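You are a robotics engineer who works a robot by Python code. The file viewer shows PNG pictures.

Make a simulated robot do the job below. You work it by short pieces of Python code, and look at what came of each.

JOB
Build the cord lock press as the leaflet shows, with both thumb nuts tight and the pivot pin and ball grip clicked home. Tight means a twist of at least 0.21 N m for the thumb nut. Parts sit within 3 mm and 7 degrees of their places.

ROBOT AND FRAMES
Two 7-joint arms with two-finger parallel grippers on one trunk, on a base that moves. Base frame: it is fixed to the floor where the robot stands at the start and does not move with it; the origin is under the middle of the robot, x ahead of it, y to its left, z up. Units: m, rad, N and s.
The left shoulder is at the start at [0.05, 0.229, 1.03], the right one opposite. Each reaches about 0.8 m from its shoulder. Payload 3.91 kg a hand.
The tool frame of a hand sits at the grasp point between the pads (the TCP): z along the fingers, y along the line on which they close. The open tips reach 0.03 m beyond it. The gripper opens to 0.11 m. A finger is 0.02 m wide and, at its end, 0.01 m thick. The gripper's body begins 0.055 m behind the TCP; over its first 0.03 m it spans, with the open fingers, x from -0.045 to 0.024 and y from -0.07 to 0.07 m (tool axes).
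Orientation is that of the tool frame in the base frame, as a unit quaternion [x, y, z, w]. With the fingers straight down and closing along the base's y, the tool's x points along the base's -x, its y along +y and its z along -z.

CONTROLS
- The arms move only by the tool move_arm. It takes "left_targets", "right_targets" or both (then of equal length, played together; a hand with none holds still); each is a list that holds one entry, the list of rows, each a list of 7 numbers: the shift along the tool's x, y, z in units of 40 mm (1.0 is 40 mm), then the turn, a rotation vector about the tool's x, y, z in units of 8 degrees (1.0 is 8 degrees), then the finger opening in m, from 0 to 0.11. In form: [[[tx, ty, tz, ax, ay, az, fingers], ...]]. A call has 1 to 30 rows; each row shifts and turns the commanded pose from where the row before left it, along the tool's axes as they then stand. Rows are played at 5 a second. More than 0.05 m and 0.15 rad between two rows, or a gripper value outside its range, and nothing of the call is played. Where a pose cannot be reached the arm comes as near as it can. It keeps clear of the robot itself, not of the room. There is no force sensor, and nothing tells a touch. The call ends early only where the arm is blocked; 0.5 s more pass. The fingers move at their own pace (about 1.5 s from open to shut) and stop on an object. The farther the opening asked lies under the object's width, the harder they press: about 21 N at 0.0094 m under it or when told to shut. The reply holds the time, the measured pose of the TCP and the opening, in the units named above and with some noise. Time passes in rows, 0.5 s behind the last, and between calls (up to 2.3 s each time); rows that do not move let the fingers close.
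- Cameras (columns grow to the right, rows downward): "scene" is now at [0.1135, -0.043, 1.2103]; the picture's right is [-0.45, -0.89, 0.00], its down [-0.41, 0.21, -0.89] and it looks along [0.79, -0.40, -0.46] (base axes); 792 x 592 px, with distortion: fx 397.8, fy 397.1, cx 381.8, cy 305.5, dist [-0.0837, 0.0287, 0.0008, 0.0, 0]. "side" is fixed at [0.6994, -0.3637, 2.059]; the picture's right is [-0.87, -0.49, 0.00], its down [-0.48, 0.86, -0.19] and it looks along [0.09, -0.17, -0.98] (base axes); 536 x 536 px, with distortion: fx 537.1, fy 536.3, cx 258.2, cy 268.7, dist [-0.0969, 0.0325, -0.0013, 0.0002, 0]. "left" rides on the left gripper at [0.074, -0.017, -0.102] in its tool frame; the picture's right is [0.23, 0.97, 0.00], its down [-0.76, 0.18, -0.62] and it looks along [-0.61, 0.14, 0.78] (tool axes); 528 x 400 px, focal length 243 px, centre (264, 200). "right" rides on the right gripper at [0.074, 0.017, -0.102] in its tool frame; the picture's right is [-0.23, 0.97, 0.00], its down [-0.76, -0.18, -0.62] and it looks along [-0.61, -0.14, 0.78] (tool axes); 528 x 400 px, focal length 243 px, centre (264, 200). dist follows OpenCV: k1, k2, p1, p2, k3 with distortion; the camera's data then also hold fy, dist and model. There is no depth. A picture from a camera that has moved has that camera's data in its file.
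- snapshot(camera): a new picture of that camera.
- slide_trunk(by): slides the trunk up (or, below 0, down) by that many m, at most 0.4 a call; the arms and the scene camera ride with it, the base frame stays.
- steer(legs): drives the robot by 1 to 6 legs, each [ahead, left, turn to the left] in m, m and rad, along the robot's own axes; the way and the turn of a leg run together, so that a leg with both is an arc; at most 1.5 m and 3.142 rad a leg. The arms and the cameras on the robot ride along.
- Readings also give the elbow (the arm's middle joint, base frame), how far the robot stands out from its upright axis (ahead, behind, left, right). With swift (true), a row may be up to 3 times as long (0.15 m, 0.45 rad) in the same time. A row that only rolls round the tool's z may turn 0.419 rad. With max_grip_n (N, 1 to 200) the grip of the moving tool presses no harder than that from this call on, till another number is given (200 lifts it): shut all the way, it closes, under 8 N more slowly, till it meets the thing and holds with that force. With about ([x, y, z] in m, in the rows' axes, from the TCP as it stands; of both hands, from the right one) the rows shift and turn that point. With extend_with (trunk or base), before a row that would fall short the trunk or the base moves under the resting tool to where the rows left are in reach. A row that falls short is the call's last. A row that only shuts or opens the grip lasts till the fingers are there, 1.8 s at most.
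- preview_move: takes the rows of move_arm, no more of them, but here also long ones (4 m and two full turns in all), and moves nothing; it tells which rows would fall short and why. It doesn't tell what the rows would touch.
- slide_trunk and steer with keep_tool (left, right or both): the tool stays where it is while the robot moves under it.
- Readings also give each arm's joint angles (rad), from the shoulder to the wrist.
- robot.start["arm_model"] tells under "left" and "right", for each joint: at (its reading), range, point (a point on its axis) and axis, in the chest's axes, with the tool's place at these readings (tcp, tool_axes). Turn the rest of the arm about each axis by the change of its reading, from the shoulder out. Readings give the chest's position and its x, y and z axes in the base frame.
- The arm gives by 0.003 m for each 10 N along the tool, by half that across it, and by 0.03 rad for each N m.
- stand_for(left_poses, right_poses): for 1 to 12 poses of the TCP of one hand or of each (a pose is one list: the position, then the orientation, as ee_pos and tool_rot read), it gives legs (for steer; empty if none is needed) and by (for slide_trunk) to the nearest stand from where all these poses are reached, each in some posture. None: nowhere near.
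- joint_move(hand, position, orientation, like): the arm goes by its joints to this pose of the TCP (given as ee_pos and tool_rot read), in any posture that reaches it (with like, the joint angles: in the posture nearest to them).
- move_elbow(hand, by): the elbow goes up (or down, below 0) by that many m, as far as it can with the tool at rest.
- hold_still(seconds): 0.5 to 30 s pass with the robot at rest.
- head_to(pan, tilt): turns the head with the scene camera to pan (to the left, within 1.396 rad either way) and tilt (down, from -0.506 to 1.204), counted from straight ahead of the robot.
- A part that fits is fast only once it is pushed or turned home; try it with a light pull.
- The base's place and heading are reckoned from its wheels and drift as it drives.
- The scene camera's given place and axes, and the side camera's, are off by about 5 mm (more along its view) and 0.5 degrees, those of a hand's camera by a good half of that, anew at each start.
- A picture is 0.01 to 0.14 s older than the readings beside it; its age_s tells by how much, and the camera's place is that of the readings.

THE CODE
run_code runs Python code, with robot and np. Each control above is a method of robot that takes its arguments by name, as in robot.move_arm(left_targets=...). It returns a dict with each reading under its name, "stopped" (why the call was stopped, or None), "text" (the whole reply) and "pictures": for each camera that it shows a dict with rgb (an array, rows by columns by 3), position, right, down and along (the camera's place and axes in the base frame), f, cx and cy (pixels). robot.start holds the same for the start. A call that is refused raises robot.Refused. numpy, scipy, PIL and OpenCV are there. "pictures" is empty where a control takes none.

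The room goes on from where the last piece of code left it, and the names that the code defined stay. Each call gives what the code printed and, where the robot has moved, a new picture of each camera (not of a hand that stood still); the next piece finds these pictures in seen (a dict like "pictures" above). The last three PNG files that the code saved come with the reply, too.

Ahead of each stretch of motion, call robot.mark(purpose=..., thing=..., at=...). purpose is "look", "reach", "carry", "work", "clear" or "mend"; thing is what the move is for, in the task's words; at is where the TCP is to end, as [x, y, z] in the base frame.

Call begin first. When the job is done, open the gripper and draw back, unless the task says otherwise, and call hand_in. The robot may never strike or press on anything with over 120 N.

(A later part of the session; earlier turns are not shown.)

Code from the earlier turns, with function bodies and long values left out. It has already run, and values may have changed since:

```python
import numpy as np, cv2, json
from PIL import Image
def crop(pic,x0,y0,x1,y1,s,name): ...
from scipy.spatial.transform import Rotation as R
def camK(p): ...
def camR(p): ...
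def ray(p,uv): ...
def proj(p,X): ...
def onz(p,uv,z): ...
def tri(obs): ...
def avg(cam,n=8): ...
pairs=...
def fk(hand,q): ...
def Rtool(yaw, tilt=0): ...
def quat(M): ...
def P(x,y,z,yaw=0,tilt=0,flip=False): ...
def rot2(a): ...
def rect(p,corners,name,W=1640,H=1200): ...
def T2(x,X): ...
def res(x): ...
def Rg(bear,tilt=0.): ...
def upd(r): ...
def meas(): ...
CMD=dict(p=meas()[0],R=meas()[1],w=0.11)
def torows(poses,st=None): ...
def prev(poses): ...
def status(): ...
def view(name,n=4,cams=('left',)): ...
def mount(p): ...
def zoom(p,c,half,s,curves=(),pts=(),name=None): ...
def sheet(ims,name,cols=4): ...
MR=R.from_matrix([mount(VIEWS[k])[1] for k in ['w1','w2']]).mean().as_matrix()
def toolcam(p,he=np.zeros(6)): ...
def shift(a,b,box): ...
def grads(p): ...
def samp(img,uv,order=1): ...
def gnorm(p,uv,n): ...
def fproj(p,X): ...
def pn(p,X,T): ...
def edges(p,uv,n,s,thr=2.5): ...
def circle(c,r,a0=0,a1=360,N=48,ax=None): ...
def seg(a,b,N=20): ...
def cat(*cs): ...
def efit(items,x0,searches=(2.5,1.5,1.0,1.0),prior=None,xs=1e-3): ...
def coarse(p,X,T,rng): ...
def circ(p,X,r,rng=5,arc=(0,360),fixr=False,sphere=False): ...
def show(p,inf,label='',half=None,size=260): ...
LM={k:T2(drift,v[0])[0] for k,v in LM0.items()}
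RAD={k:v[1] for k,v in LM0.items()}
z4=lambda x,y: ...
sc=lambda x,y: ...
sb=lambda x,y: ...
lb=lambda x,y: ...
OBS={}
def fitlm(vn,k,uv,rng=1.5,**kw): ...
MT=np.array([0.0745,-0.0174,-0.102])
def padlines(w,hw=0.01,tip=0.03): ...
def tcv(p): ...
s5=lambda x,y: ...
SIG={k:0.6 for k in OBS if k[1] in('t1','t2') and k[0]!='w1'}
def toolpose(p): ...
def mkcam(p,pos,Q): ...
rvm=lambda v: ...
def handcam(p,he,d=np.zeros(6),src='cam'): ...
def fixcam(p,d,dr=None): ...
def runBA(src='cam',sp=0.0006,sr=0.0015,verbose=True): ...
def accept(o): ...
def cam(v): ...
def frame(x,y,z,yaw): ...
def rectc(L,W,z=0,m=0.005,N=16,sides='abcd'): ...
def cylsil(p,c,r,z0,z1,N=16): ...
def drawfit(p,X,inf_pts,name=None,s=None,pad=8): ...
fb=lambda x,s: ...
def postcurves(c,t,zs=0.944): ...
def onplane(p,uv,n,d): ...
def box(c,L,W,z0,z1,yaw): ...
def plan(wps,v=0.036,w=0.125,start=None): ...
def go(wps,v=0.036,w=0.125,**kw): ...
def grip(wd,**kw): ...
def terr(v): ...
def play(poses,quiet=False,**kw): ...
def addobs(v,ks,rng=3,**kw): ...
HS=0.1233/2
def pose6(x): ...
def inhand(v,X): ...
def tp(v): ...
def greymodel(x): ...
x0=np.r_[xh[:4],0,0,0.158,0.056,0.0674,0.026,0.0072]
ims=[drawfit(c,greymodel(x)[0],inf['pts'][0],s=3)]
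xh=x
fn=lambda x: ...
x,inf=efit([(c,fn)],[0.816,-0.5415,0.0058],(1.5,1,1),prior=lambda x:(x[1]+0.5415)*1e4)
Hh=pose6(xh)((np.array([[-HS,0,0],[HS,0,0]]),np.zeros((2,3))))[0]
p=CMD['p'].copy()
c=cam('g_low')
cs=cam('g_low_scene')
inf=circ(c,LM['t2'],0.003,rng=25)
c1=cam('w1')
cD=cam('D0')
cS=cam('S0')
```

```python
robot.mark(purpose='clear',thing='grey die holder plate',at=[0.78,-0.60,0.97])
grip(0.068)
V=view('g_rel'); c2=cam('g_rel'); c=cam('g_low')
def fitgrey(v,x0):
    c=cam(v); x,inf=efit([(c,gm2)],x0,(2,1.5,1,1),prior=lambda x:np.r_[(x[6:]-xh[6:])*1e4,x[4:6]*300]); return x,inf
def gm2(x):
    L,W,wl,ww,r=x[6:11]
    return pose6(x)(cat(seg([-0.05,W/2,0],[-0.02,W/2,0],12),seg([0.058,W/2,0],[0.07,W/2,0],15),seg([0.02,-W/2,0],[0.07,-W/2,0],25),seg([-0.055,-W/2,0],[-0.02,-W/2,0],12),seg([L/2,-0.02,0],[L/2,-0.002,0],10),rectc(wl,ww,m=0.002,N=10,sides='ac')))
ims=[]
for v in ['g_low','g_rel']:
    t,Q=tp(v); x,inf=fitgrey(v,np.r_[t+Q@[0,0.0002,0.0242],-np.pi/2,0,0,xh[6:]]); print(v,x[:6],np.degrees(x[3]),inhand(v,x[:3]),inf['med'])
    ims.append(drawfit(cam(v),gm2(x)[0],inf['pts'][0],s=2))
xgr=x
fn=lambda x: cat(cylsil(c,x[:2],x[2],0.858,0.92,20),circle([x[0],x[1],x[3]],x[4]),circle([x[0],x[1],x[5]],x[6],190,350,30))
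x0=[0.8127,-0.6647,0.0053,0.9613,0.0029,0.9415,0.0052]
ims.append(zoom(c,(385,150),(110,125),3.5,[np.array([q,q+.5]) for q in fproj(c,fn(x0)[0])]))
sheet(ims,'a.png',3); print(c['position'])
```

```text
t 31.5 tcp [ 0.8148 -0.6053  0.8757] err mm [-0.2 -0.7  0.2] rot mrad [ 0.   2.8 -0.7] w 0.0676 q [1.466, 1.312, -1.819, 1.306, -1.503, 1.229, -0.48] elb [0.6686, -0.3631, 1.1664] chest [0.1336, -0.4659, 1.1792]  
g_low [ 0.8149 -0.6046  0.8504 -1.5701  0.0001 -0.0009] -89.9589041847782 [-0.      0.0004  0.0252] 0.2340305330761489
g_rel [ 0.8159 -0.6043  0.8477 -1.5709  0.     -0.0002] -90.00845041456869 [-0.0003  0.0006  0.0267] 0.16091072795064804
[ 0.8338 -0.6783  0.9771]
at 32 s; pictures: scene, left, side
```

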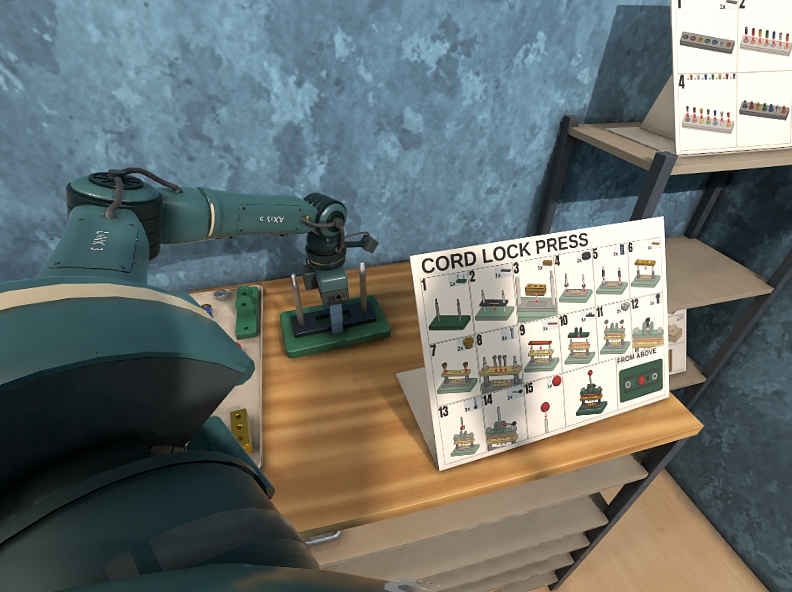

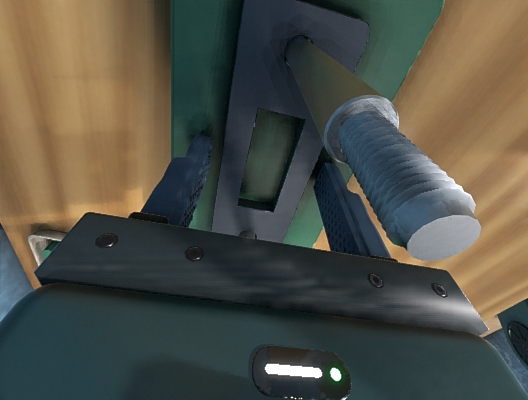

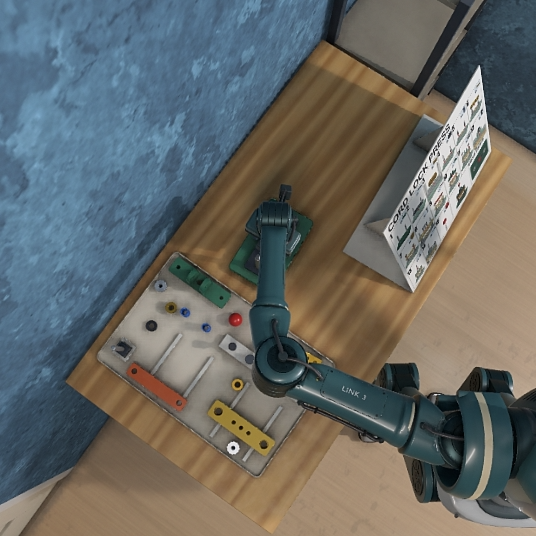

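```python
def sheet(ims,name,cols=4,maxw=1850):
    rows=[[]]
    for m in ims:
        if len(rows[-1])>=cols or (rows[-1] and sum(i.width for i in rows[-1])+m.width>maxw): rows.append([])
        rows[-1].append(m)
    W=max(sum(i.width for i in r_) for r_ in rows);H=sum(max(i.height for i in r_) for r_ in rows)
    S=Image.new('RGB',(W,H)); y=0
    for r_ in rows:
        x=0
        for m in r_: S.paste(m,(x,y)); x+=m.width
        y+=max(i.height for i in r_)
    k=min(1,maxw/W,maxw/H)
    if k<1: S=S.resize((int(W*k),int(H*k)),Image.LANCZOS)
    S.save(name)
c=cam('g_low')
i1=circ(c,onz(c,(444.5,243),0.9613),0.0029,rng=3); print(i1['X'],i1['r'],i1['uv'])
d1=i1['X']-c['position']
hole=onz(c,(299.5,53),0.8505); print('hole',hole)
k=np.linalg.norm((hole-c['position'])[:2])/np.linalg.norm(d1[:2]); print(k,c['position']+k*d1,i1['r']*k)
fn=lambda x: cat(cylsil(c,x[:2],x[2],0.858,0.92,20),circle([x[0],x[1],x[3]],x[4]))
x,inf=efit([(c,fn)],[0.8147,-0.666,0.0059,0.9628,0.0027],(5,3,2,1),prior=lambda x:(x[2]-0.006)*1e4); print(x,inf['med'])
cur=[fproj(c,circle([x[0],x[1],z],r,0,367.5,49)[0]) for z,r in [(x[3],x[4]),(0.942,0.005),(0.941,0.006),(0.8505,0.006),(x[3]-0.004,0.0035),(0.943,0.0035)]]
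sheet([zoom(c,(385,150),(110,125),4,cur,inf['pts'][0]),zoom(c,(385,150),(110,125),4)],'a.png')
```

```text
[ 0.8126 -0.6647  0.9613] 0.0033710008424561503 [443.0394 245.4248]
hole [ 0.8149 -0.6661  0.8505]
0.8916550586478875 [ 0.8149 -0.6661  0.963 ] 0.003005769953882317
[ 0.8151 -0.6663  0.006   0.9632  0.003 ] 0.1505545189824284
at 32 s; pictures: a.png
```

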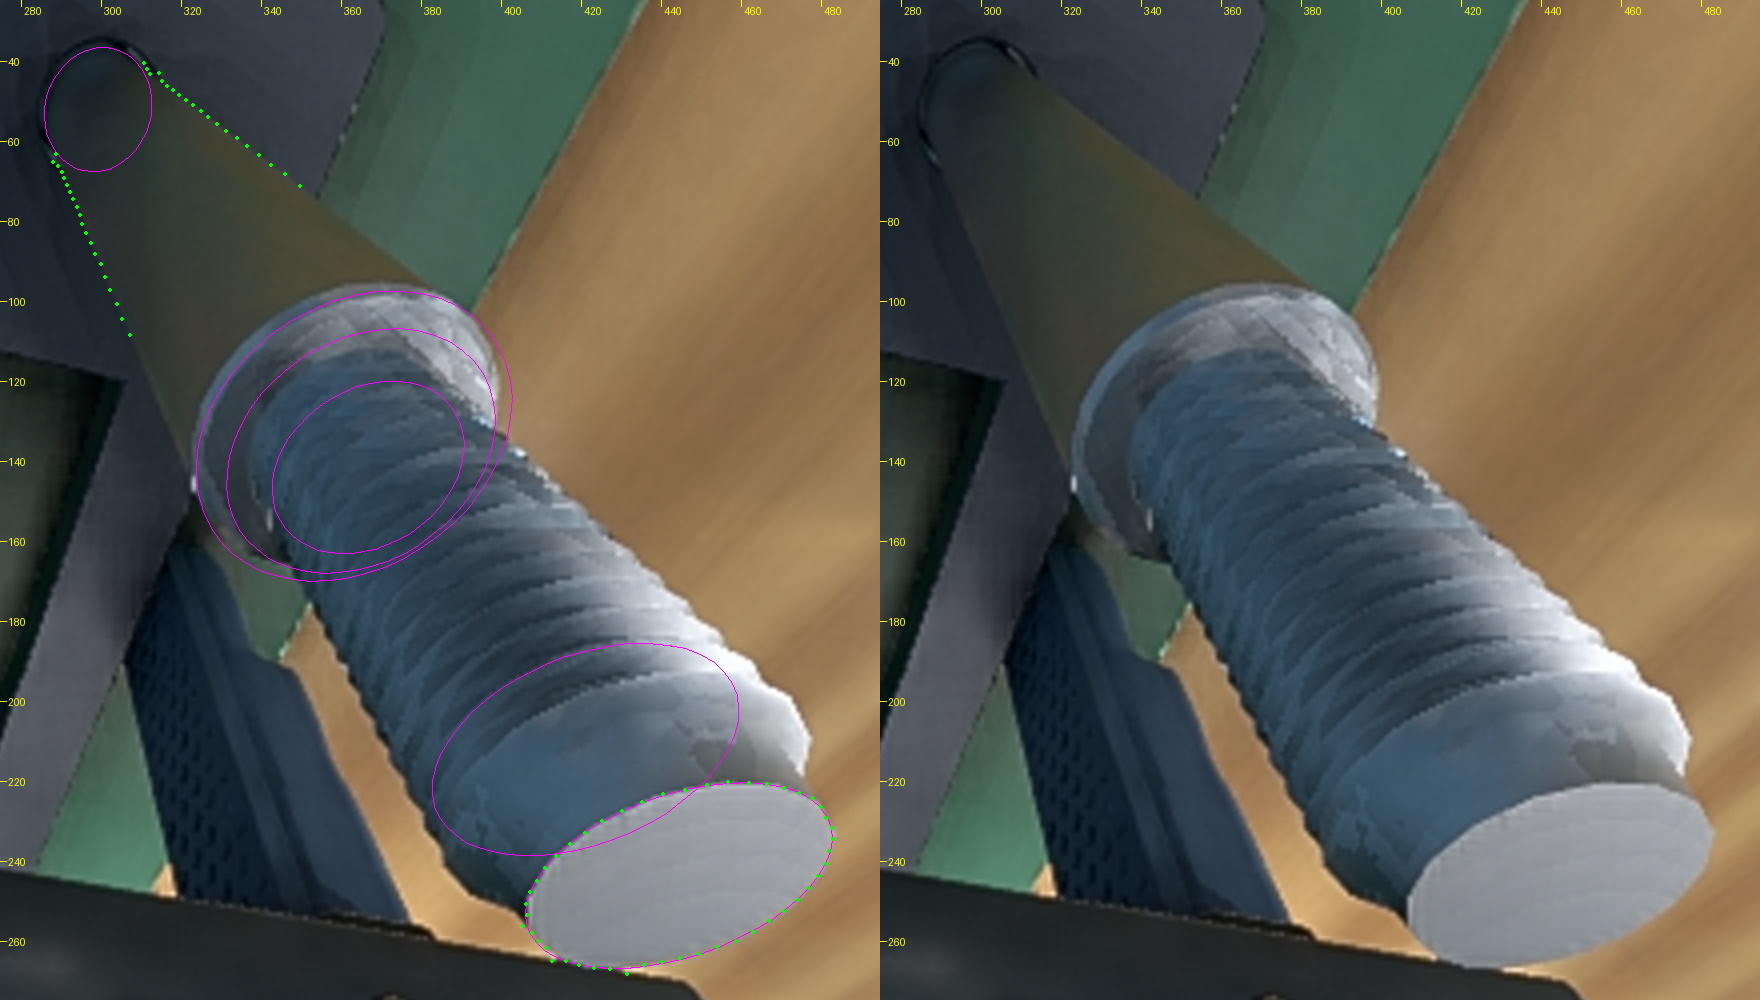

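```python
OBS[('g_low','t2')]=i1['uv']; SIG[('g_low','t2')]=1.0; SIG[('g_hov','t2')]=0.4
def basepose(p,src):
    t,Q=toolpose(p)
    if src=='cam' or 'cmd' not in p: return t,Q
    te=np.array(p['read']['left_ee_pos']); Qe=R.from_quat(p['read']['left_tool_rot']).as_matrix()
    if src=='ee': return te,Qe
    if src=='cmd': return p['cmd']['p'],p['cmd']['R']
    Qm=R.from_matrix([Q,Qe]).mean().as_matrix()
    if src=='two': return (t+te)/2,Qm
    return (t+te+p['cmd']['p'])/3,Qm
def handcam(p,he,d=np.zeros(6),src='mix'):
    if ('bp',src) not in p: p[('bp',src)]=basepose(p,src)
    t,Q=p[('bp',src)]
    t=t+d[:3]; Q=rvm(d[3:])@Q
    return mkcam(p,t+Q@(MT+he[:3]),Q@MR@rvm(he[3:6]))
for s in ['cam','ee','cmd','two','mix']:
    o=runBA(s,verbose=False); print(s,round(o['cost'],1),o['he'],o['lm']['t2'],o['lm']['ball'])
accept(runBA('mix',sp=0.0005,sr=0.002))
print(LM['d1'],LM['d2'],LM['d3'],LM['t1'],LM['t2'])
p0=CMD['p']; dh=np.array([LM['d2'][0],LM['d2'][1],0.95])
wps=[(p0+[-0.005,0,0.05],None,None,0.025),([0.76,-0.595,0.975],None,0.042),([0.66,-0.50,0.98],Rg(-40)),(dh,Rg(1.3)),(dh-[0,0,0.085],)]
ps=plan(wps); print(len(ps),prev(ps)['text'])
```

```text
cam 28.1 [-0.001  -0.0022  0.0005 -0.0012  0.007  -0.0031] [ 0.8151 -0.6657  0.9622] [ 0.7968 -0.4122  0.8366]
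ee 31.4 [-0.0012 -0.002   0.0004  0.0007  0.0057 -0.0027] [ 0.8144 -0.6657  0.9621] [ 0.7965 -0.4117  0.8358]
cmd 31.0 [-0.0011 -0.002   0.0004  0.0001  0.0057 -0.0034] [ 0.8149 -0.6657  0.9621] [ 0.7966 -0.4117  0.8363]
two 27.9 [-0.0011 -0.0021  0.0004 -0.0003  0.0064 -0.003 ] [ 0.8148 -0.6658  0.9622] [ 0.7967 -0.412   0.8362]
mix 26.8 [-0.0011 -0.0021  0.0004 -0.0003  0.0066 -0.0031] [ 0.8148 -0.6657  0.9622] [ 0.7966 -0.4119  0.8363]
cost 26.915933932683465 n 386
he [-0.0011 -0.0021  0.0004 -0.0002  0.0066 -0.0031] sd [0.0003 0.0003 0.0003 0.0021 0.0018 0.0017]
dr [-0.0005  0.0012  0.0299] sd [0.0016 0.0029 0.0049]
S0 [-0.0045  0.003  -0.0028  0.0059  0.0064 -0.0003] sd [0.0019 0.0027 0.0023 0.0026 0.0028 0.0045]
D0 [ 0.0005  0.0037 -0.0024  0.0043  0.0046 -0.0012] sd [0.0051 0.0061 0.002  0.0049 0.0042 0.0046]
sc [-0.0053  0.0023 -0.0026  0.0016  0.0061  0.0023] sd [0.0027 0.0029 0.0032 0.0037 0.0043 0.0033]
g_hov [-0.02 -0.41  0.12 -0.06 -0.8  -1.07] ee-cam [-1.25 -0.79 -0.17]
g_low [ 0.44  0.1  -0.51  0.28  0.53  0.37] ee-cam [-0.7  -0.41  0.48]
g_mid [-0.33  0.19  0.08 -0.09 -0.02 -0.3 ] ee-cam [ 0.09 -0.94  1.64]
g_pre [ 0.12 -0.36  0.45 -0.51 -0.02  1.18] ee-cam [ 0.44  1.4  -0.3 ]
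w1 [-0.21  0.12 -0.11 -0.81  2.23 -0.76] ee-cam [-0.15  1.48  0.84]
w2 [ 0.06  0.28 -0.13  0.31 -0.07  1.71] ee-cam [-0.29  0.02 -0.04]
w1 rms 0.11 {}
w2 rms 0.11 {}
D0 rms 0.27 {'spr1': [-0.9, -1.3], 'spr2': [0.2, -0.8]}
S0 rms 0.13 {}
L0 rms 0.24 {}
w1_scene rms 0.17 {}
w2_scene rms 0.06 {}
g_pre rms 0.07 {}
g_hov rms 0.07 {}
g_mid rms 0.01 {}
g_low rms 0.12 {}
[ 0.6335 -0.4188  0.8467] [ 0.6136 -0.4194  0.8467] [ 0.5941 -0.4197  0.8467] [ 0.8142 -0.5424  0.9623] [ 0.8148 -0.6658  0.9624]
21 every row is in reach
at 32 s; pictures: scene, side
```

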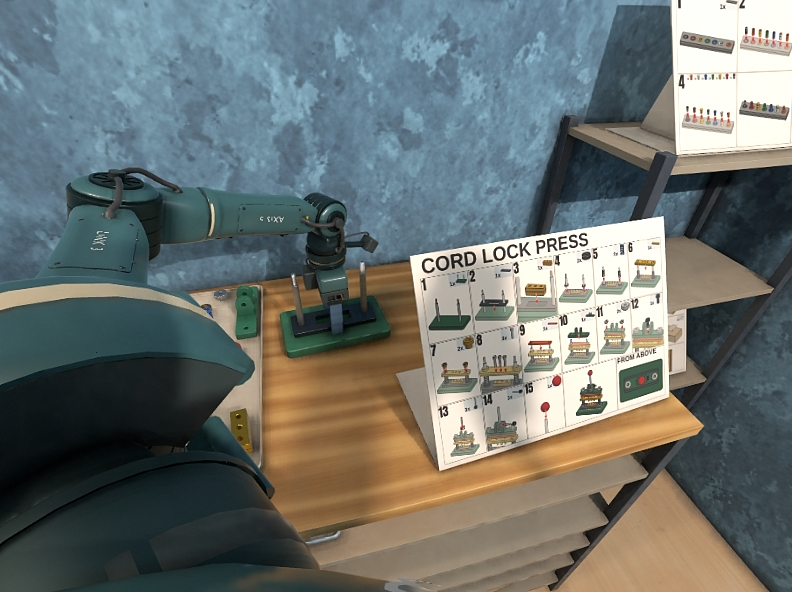

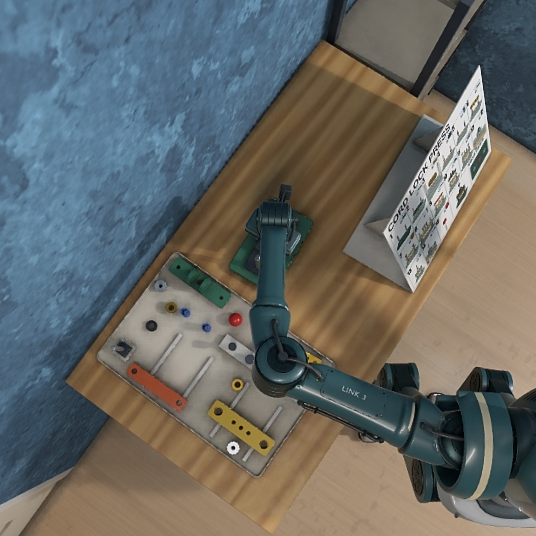

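```python
def cylpts(c,r,z0,z1,ds=0.003):
    a=np.linspace(0,2*np.pi,max(8,int(2*np.pi*r/ds)),endpoint=False); zs=np.linspace(z0,z1,max(2,int((z1-z0)/ds)+1))
    P_=[np.c_[c[0]+r*np.cos(a),c[1]+r*np.sin(a),np.full(len(a),z)] for z in zs]
    P_+=[np.c_[c[0]+k*r*np.cos(a),c[1]+k*r*np.sin(a),np.full(len(a),z1)] for k in (0.01,0.5)]
    return np.vstack(P_)
def boxpts(c,L,W,z0,z1,yaw,ds=0.004):
    g=[np.linspace(a,b,max(2,int((b-a)/ds)+1)) for a,b in[(-L/2,L/2),(-W/2,W/2),(z0,z1)]]
    G=np.stack(np.meshgrid(*g,indexing='ij'),-1); m=np.zeros(G.shape[:3],bool); m[0]=m[-1]=True;m[:,0]=m[:,-1]=True;m[:,:,-1]=True;m[:,:,0]=True
    return G[m]@rvm([0,0,yaw]).T+[c[0],c[1],0]
def gboxes(w):
    B={'rail':([-.024,-.07,-.11],[.024,.07,-.055]),'box':([-.047,-.035,-.10],[-.024,.035,-.055]),'wrist':([-.042,-.045,-.235],[.042,.045,-.11]),
       'cam':([.062,-.040,-.135],[.104,.002,-.093]),'stalk':([.03,-.028,-.132],[.07,.002,-.112])}
    for s,n in((1,'+'),(-1,'-')):
        for nm,(hx,t,z0,z1) in {'tip':(.01,.010,.003,.03),'fing':(.01,.018,-.045,.003),'car':(.014,.025,-.06,-.042)}.items():
            ys=sorted([s*w/2,s*(w/2+t)]); B[nm+n]=([-hx,ys[0],z0],[hx,ys[1],z1])
    return {k:(np.array(a),np.array(b)) for k,(a,b) in B.items()}
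FL=0.8235
def clear(poses,skip=(),held=None,top=5,sub=2,widths=None,ret=False):
    best={}; seq=[(CMD['p'],CMD['R'],CMD['w'])]+list(poses) if sub>0 else list(poses); full=[]
    if sub>0:
        for a,b in zip(seq[:-1],seq[1:]):
            rv=R.from_matrix(a[1].T@b[1]).as_rotvec()
            for s in np.arange(1,sub+1)/sub: full.append((a[0]+(b[0]-a[0])*s,a[1]@rvm(rv*s),b[2]))
    else: full=seq
    for i,(p,Q,w) in enumerate(full):
        B=gboxes(w if widths is None else widths)
        if held is not None: B['held']=(np.array(held[0]),np.array(held[1]))
        for n,(lo,hi) in B.items():
            cs_=np.array([[x,y,z] for x in(lo[0],hi[0]) for y in(lo[1],hi[1]) for z in(lo[2],hi[2])])@Q.T+p
            d=cs_[:,2].min()-FL
            if n!='held' and d<best.get(('floor',n),(9,))[0]: best[('floor',n)]=(d,i)
        for k,E in ENV.items():
            if k in skip: continue
            X=E[np.linalg.norm(E-p,axis=1)<0.27]
            if not len(X): continue
            X=(X-p)@Q
            for n,(lo,hi) in B.items():
                if (k,n) in skip: continue
                q=np.maximum(lo-X,X-hi); d=(np.linalg.norm(np.maximum(q,0),axis=1)+np.minimum(q.max(1),0)).min()
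                if d<best.get((k,n),(9,))[0]: best[(k,n)]=(d,i)
    seen_=set();out=[]
    for (k,n),(d,i) in sorted(best.items(),key=lambda t:t[1][0]):
        if k in seen_: continue
        seen_.add(k); out.append((k,n,round(d*1e3,1),f'{i+1}/{len(full)}'))
    if ret: return out
    print('clear:',out[:top])
cD=cam('D0');cS=cam('S0')
lv=tri([(cS,sb(153,182)),(cD,sc(134,673))]); print('lever top',lv)
LM['levtop']=lv[0]
Lc=np.array([tri([(cS,a),(cD,b)])[0] for a,b in [pairs['leafTL'],pairs['leafTR'],pairs['leafBR'],pairs['leafBL']]]); print(Lc)
tc=[onz(cD,sc(*uv),0.831) for uv in [(385,282),(1025,742),(710,1196),(62,708)]]; print('tray',tc)
rk=[onz(cD,sc(*uv),0.838) for uv in [(590,617),(922,858),(891,903),(557,662)]]; print('rack',rk)
def mid(a,b): return (LM[a]+LM[b])/2
def yaw(a,b): d=LM[a]-LM[b]; return np.arctan2(d[1],d[0])
bc=mid('t1','t2')
ENV={'base':boxpts(bc,0.195,0.117,0.822,0.8405,np.pi/2,0.006),'grey':boxpts(bc,0.158,0.056,0.84,0.849,np.pi/2),
'post1':np.vstack([cylpts(LM['t1'],.006,.84,.941),cylpts(LM['t1'],.004,.941,.9625)]),'post2':np.vstack([cylpts(LM['t2'],.006,.84,.941),cylpts(LM['t2'],.004,.941,.9625)]),
'yellow':boxpts(mid('y1','y2'),.158,.040,.831,.8455,yaw('y1','y2')),'orange':boxpts(mid('o1','o2'),.148,.03,.831,.8395,yaw('o1','o2')),
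'bracket':np.vstack([boxpts(mid('b1','b2'),.158,.036,FL,.8375,yaw('b1','b2')),boxpts(mid('b1','b2'),.056,.036,.8375,.885,yaw('b1','b2'))]),
'die':boxpts(LM['d2'],.065,.023,FL,.847,yaw('d1','d3')),'rack':boxpts(np.mean(rk,0),np.linalg.norm(rk[0]-rk[1]),.032,FL,.838,np.arctan2(*(rk[0]-rk[1])[1::-1])),
'ball':cylpts(LM['ball'],.0155,FL,.852),'lever':np.vstack([cylpts(LM['levtop'],.004,.85,LM['levtop'][2]),cylpts(LM['levtop'],.02,FL,.85)]),
'pin':cylpts(LM['pin'],.009,.838,.883),'plg':cylpts(LM['plg'],.011,.838,.862),
'rim':np.vstack([seg(tc[i],tc[(i+1)%4],120)[0] for i in range(4)]),
'leaflet':np.vstack([seg(Lc[0]+(Lc[3]-Lc[0])*s,Lc[1]+(Lc[2]-Lc[1])*s,30)[0] for s in np.linspace(0,1,20)]+[seg(Lc[0],Lc[3],40)[0],seg(Lc[0],Lc[3]+[0.22,-0.01,0],40)[0]])}
for k in ['p1','p2','p3']: ENV[k]=cylpts(LM[k],.0065,.838,.865)
for k in ['spr1','spr2']: ENV[k]=cylpts(LM[k],.0095,FL,.860)
for k in ['spc1','spc2']: ENV[k]=cylpts(LM[k],.013,FL,.837)
for k in ['bush1','bush2']: ENV[k]=cylpts(LM[k],.0135,FL,.842)
for k in ['nutF','nutN']: ENV[k]=cylpts(LM[k],.0145,FL,.838)
clear(ps,top=8)
```

```text
lever top (array([ 0.9784, -0.2235,  0.924 ]), [np.float64(0.00022207103271549775), np.float64(0.00022207103271543074)])
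[[ 0.6171 -0.6737  1.0844]
 [ 0.6145 -1.0934  1.0847]
 [ 0.4628 -1.0924  0.8267]
 [ 0.473  -0.6791  0.8236]]
tray [array([ 0.9999, -0.4803,  0.831 ]), array([ 0.5473, -0.4397,  0.831 ]), array([ 0.5736, -0.1359,  0.831 ]), array([ 1.0264, -0.1754,  0.831 ])]
rack [array([ 0.7945, -0.3746,  0.838 ]), array([ 0.5661, -0.3541,  0.838 ]), array([ 0.5687, -0.324 ,  0.838 ]), array([ 0.7974, -0.3434,  0.838 ])]
clear: [('rim', 'tip+', np.float64(4.0), '42/42'), ('grey', 'tip+', np.float64(5.7), '1/42'), ('post1', 'box', np.float64(9.2), '1/42'), ('die', 'tip+', np.float64(9.5), '41/42'), ('base', 'tip+', np.float64(9.6), '1/42'), ('post2', 'cam', np.float64(10.6), '1/42'), ('floor', 'tip+', np.float64(11.5), '42/42'), ('rack', 'tip-', np.float64(28.2), '42/42')]
at 32 s; pictures: none, as the robot has not moved
```

```python
def gosafe(wps,v=0.036,w=0.125,skip=(),held=None,minc=1.5,**kw):
    ps=plan(wps,v,w); t=prev(ps)['text']
    if 'every row' not in t: raise RuntimeError(t)
    cl=clear(ps,skip,held,ret=True); print('clear',[(a,b,float(c),d) for a,b,c,d in cl[:4]])
    if cl[0][2]<minc: raise RuntimeError('too close')
    return play(ps,**kw)
dh=np.array([LM['d2'][0],LM['d2'][1],0.925])
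robot.mark(purpose='reach',thing='brass die block',at=[dh[0],dh[1],0.866])
gosafe([(p0+[-0.005,0,0.05],None,None,0.025),([0.76,-0.595,0.975],None,0.040),([0.66,-0.49,0.975],Rg(-35)),(dh,Rg(1.3))])
V=view('d_hov'); c=cam('d_hov')
ims=addobs('d_hov',['d1','d2','d3'])
sheet([zoom(c,(264,135),(220,135),3.5)]+ims,'a.png')
```

```text
clear [('grey', 'tip+', 5.7, '1/38'), ('post1', 'box', 9.2, '1/38'), ('base', 'tip+', 9.5, '1/38'), ('post2', 'cam', 10.5, '1/38')]
t 35.7 tcp [ 0.6131 -0.4196  0.9242] err mm [-0.5 -0.2 -0.8] rot mrad [-4.  -0.  -0.7] w 0.0399 q [1.641, 2.222, -1.897, 2.389, -1.798, 1.414, 1.323] elb [0.5161, -0.138, 1.1642] chest [0.1329, -0.4636, 1.1834]  
d_hov d1 r 4.14 d mm [-1.15 -0.1 ] med 0.08
d_hov d2 r 4.28 d mm [-1.03 -0.09] med 0.09
d_hov d3 r 4.22 d mm [-1.32 -0.3 ] med 0.07
at 36 s; pictures: scene, left, side, a.png
```

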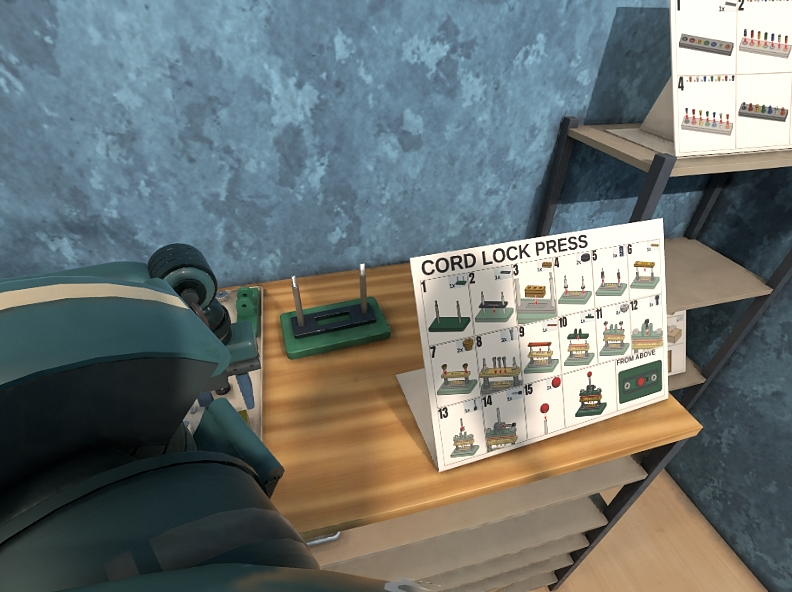

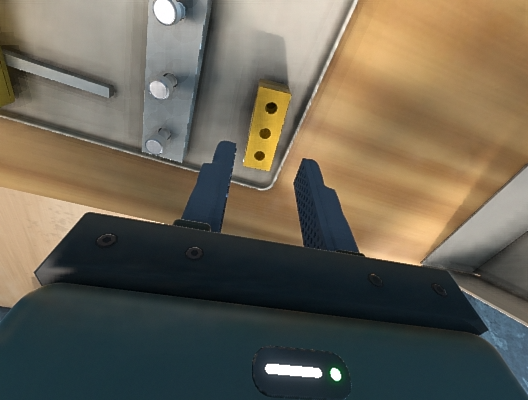

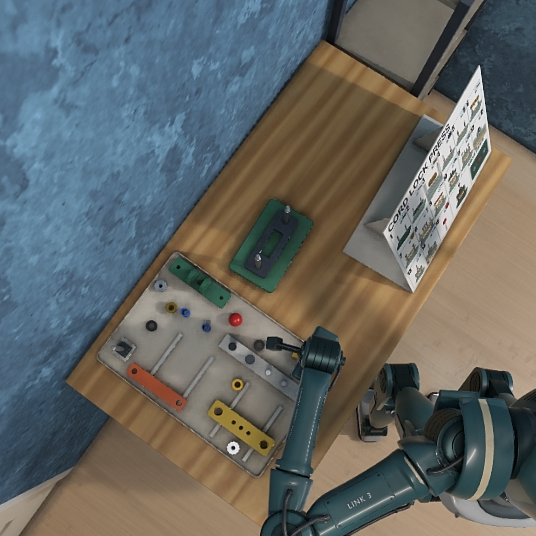

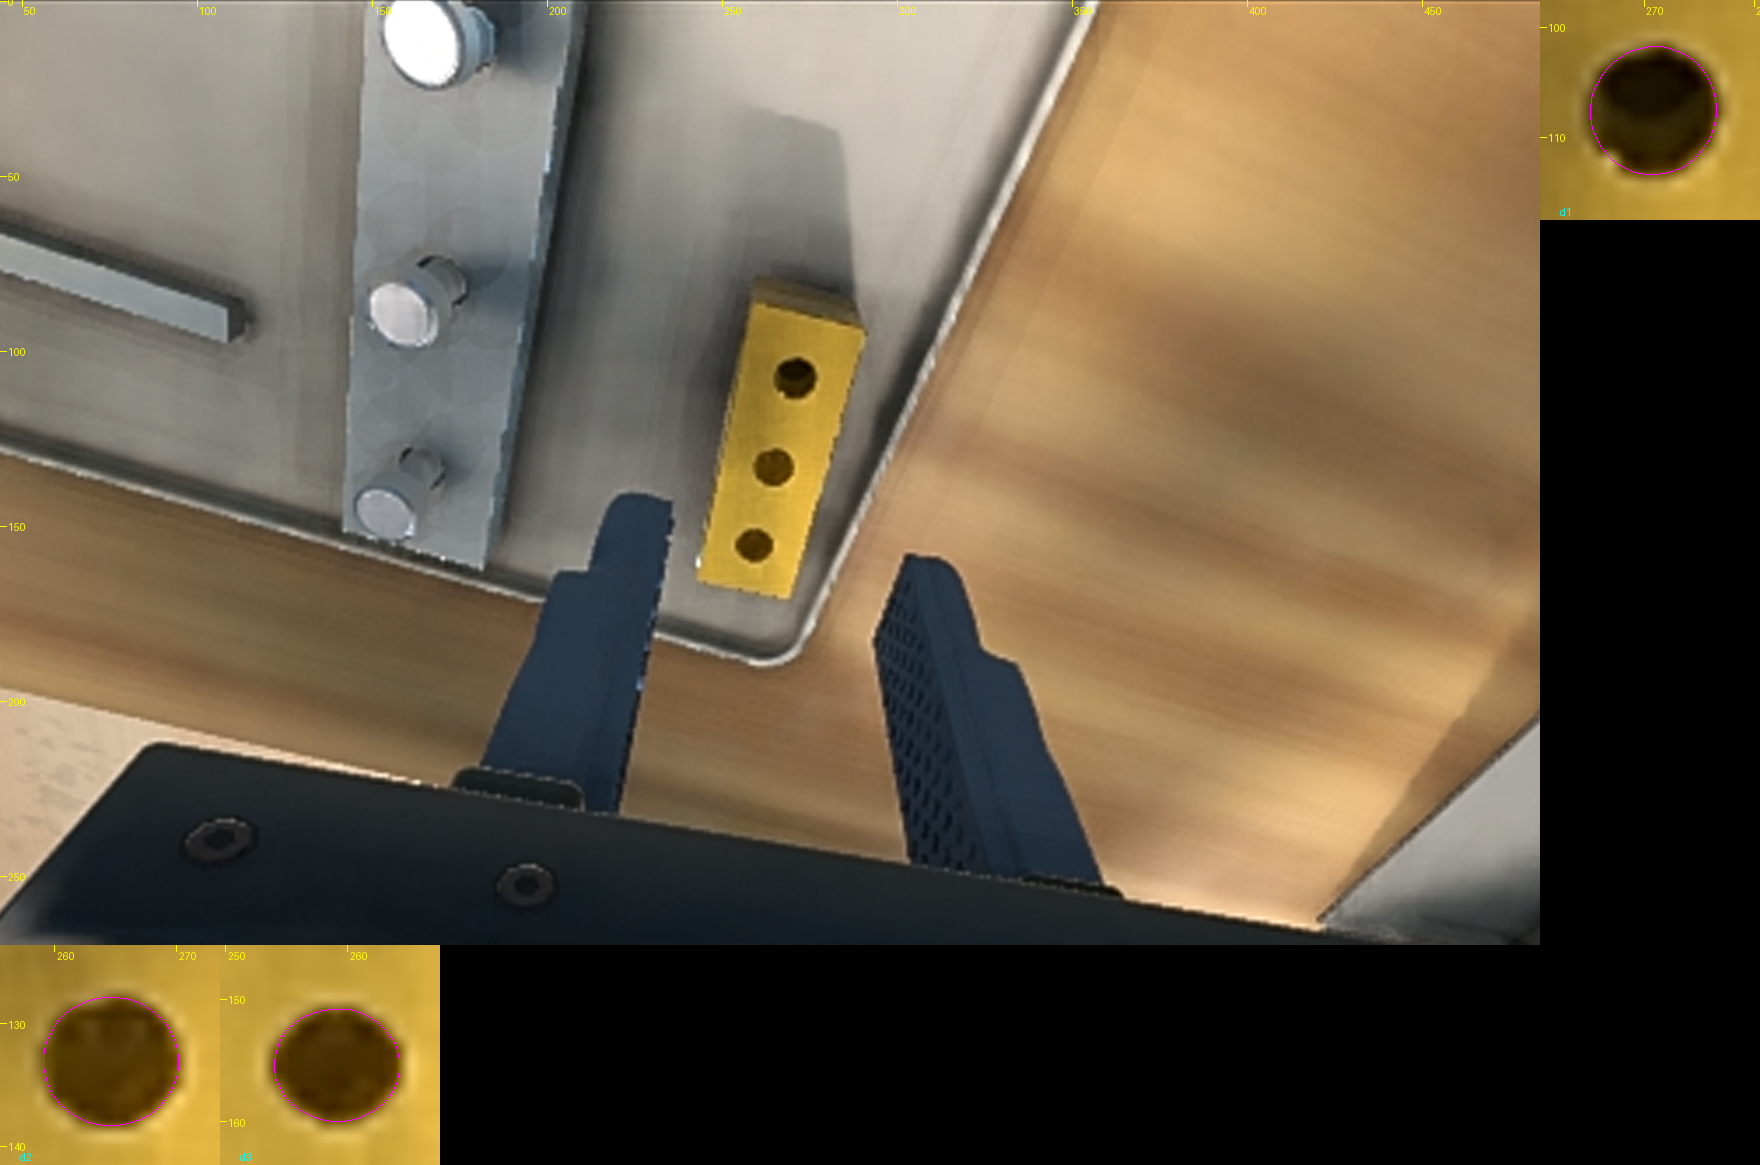

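```python
RAD.update(p1=.0051,p2=.0051,p3=.0051)
ims=addobs('d_hov',['p1','p2','p3'],rng=4); 
for k in ['p1','p2','p3']: SIG[('d_hov',k)]=0.4
accept(runBA('mix',sp=0.0005,sr=0.002,verbose=False)); c=cam('d_hov')
def diemodel(x): return pose6(np.r_[x[:4],0,0])(cat(rectc(x[4],x[5],m=0.002,N=10),*[circle([s*x[6],0,0],x[7],N=24) for s in(-1,0,1)]))
x,inf=efit([(c,diemodel)],[*LM['d2'],yaw('d1','d3'),0.064,0.023,0.0198,0.0042],(2,1,1),prior=lambda x:(x[2]-LM['d2'][2])*1e4); print(x,np.degrees(x[3]),inf['med']); xd=x
ims.append(drawfit(c,diemodel(x)[0],inf['pts'][0],s=5)); sheet(ims,'a.png')
tgt=np.array([x[0],x[1],0.8662])
gosafe([(tgt+[0,0,0.02],Rg(np.degrees(x[3]))),(tgt,None,None,0.012)],v=0.025)
grip(0.0); del ENV['die']
V=view('d_closed',n=2)
p0=CMD['p']; wc=np.array([0.8150,-0.6042])
robot.mark(purpose='carry',thing='brass die block',at=[wc[0],wc[1],0.883])
HELD=([-.033,-.012,.019],[.033,.012,.043])
gosafe([(p0+[0,0,0.04],None,None,0.02),([0.68,-0.53,0.96],Rg(-55)),([0.76,-0.600,0.955],Rg(-90)),([wc[0]-0.006,wc[1],0.92],),([wc[0],wc[1],0.898],None,None,0.015)],held=HELD,skip=[('rim','held')])
V=view('d_over',cams=('left','scene')); c=cam('d_over')
zoom(c,(280,140),(120,110),5,name='b.png')
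```

```text
d_hov p1 r 5.28 d mm [-1.52 -0.8 ] med 0.16
d_hov p2 r 5.1 d mm [-0.88 -1.54] med 0.15
d_hov p3 r 5.57 d mm [-0.1 -1.6] med 0.27
[ 0.6132 -0.4192  0.8464  0.0327  0.0645  0.0233  0.0198  0.0042] 1.876434281621138 0.1208963648573235
clear [('rim', 'tip+', 5.2, '10/10'), ('die', 'tip+', 8.3, '7/10'), ('floor', 'tip+', 12.7, '10/10'), ('rack', 'tip-', 29.1, '9/10')]
t 36.9 tcp [ 0.6127 -0.4197  0.8651] err mm [-0.5 -0.5 -1.1] rot mrad [-4.  -0.1 -4.8] w 0.0399 q [1.621, 2.15, -2.108, 2.32, -1.943, 1.23, 1.379] elb [0.5321, -0.1496, 1.1615] chest [0.1345, -0.4653, 1.1791]  
t 37.7 tcp [ 0.6127 -0.4195  0.8652] err mm [-0.5 -0.3 -1. ] rot mrad [0.  0.  3.2] w 0.0237 q [1.621, 2.15, -2.108, 2.32, -1.944, 1.232, 1.388] elb [0.5321, -0.1496, 1.1615] chest [0.1345, -0.4653, 1.1791]  
clear [('grey', 'held', 6.0, '40/40'), ('post1', 'box', 10.8, '38/40'), ('base', 'held', 14.5, '40/40'), ('floor', 'tip+', 16.9, '1/40')]
t 42.2 tcp [ 0.8151 -0.6044  0.8975] err mm [ 0.1 -0.2 -0.5] rot mrad [ 0.  -2.8 -0. ] w 0.0237 q [1.51, 1.337, -1.806, 1.34, -1.518, 1.278, -0.464] elb [0.6654, -0.3535, 1.1695] chest [0.1344, -0.4643, 1.1825]
at 42 s; pictures: scene, left, side, a.png, b.png
```

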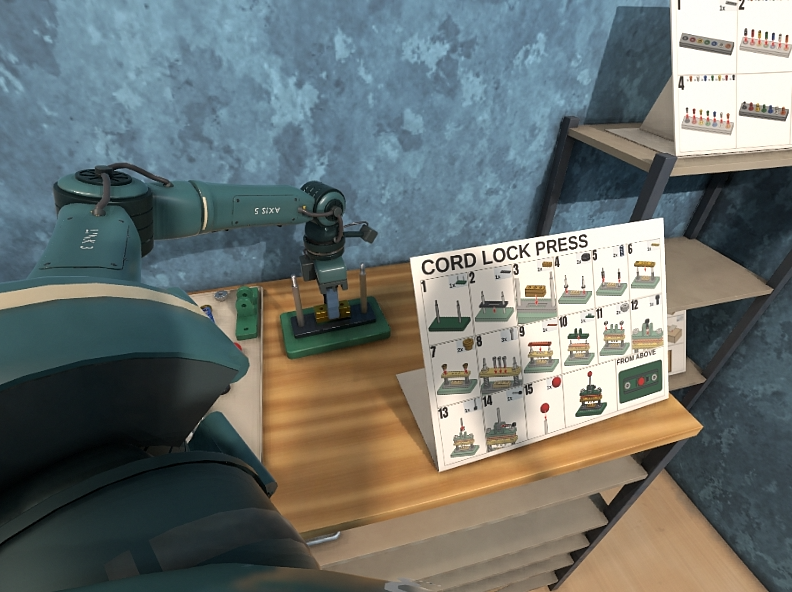

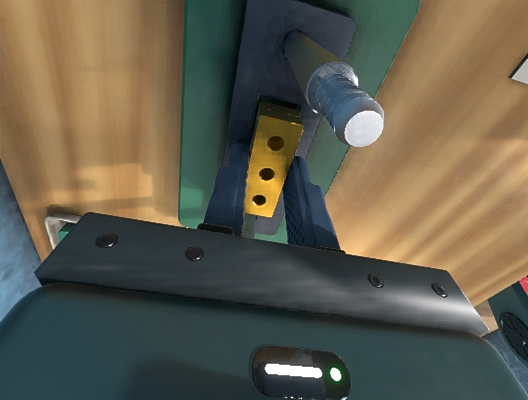

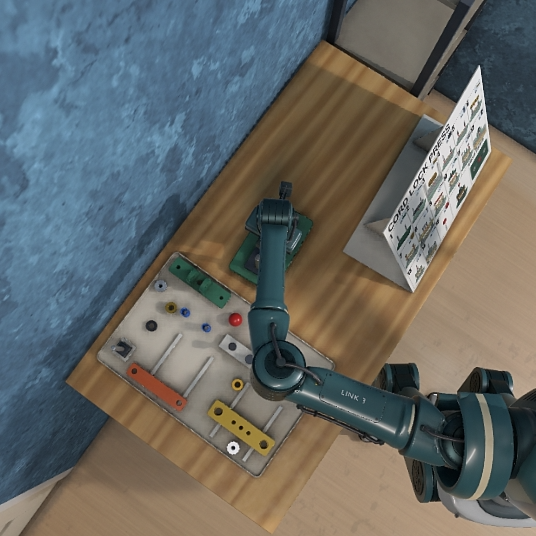

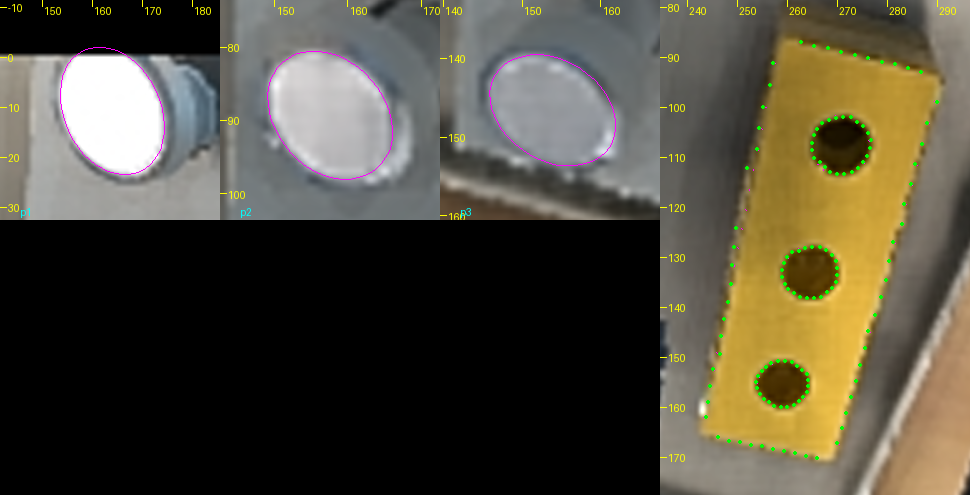

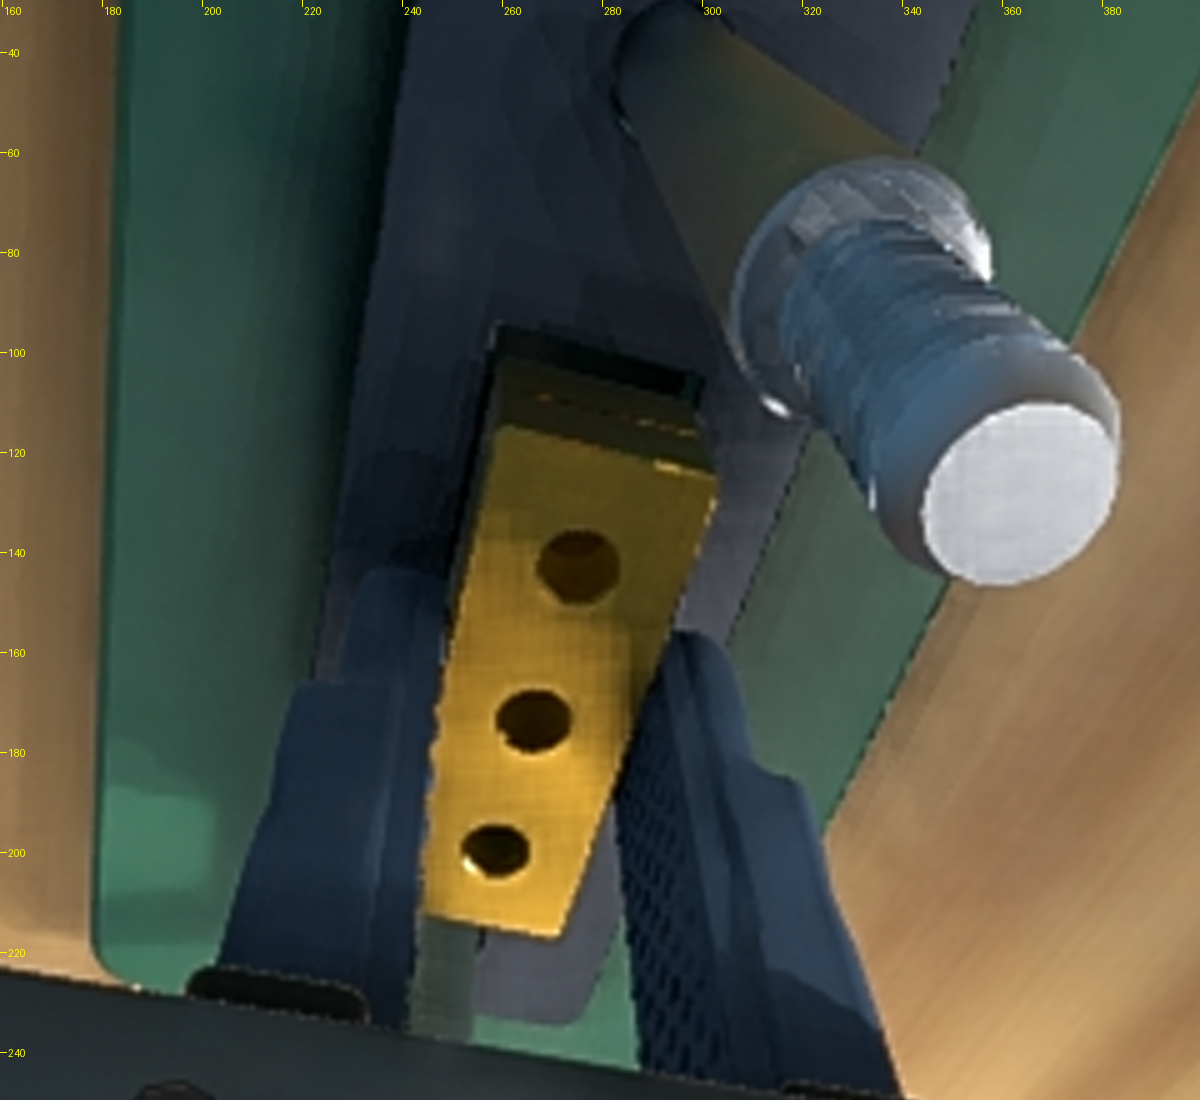

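```python
t,Q=tp('d_over')
x,inf=efit([(c,diemodel)],np.r_[t+Q@[0,0,0.0192],-np.pi/2,xd[4:]],(3,2,1,1),prior=lambda x:(x[4:]-xd[4:])*1e4); print('die',x,np.degrees(x[3]),inf['med'],inhand('d_over',x[:3])); xdi=x; pts=inf['pts'][0]
def gm3(x):
    L,W,wl,ww=xh[6:10]; ww=0.0258
    return pose6(np.r_[x[:4],0,0])(cat(seg([0.025,W/2,0],[0.036,W/2,0],10),seg([0.065,W/2,0],[0.072,W/2,0],8),seg([0.015,-W/2,0],[0.07,-W/2,0],25),seg([L/2,-0.005,0],[L/2,0.02,0],12),seg([-L/2,0.005,0],[-L/2,0.02,0],10),seg([wl/2,-0.011,0],[wl/2,0.011,0],14),seg([0.02,-ww/2,0],[0.032,-ww/2,0],8)))
x,inf=efit([(c,gm3)],[0.815,-0.6043,0.8485,-np.pi/2],(2.5,1.5,1,1)); print('plate',x,np.degrees(x[3]),inf['med']); xp=x
i2=circ(c,LM['t2'],0.003,rng=6); print(i2['X'],i2['r']); OBS[('d_over','t2')]=i2['uv']; SIG[('d_over','t2')]=0.6
cg=dict(c); cg['gam']=0.6
zoom(cg,(290,125),(110,120),5,[fproj(c,b) for b in box(xp,0.0671,0.0258,xp[2],xp[2],xp[3])+box(xdi,0.0645,0.0235,xdi[2]-0.0235,xdi[2],xdi[3])],np.vstack([pts,inf['pts'][0]]),name='a.png')
```

```text
die [ 0.8157 -0.6047  0.8803 -1.5754  0.0645  0.0232  0.0197  0.0042] -90.26449037601076 0.1888360598322927 [ 0.0007 -0.0001  0.0173]
plate [ 0.8153 -0.6047  0.8502 -1.5736] -90.15978934709737 0.14296116295163055
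[ 0.816  -0.6665  0.9624] 0.0029772113095092646
at 42 s; pictures: a.png
```

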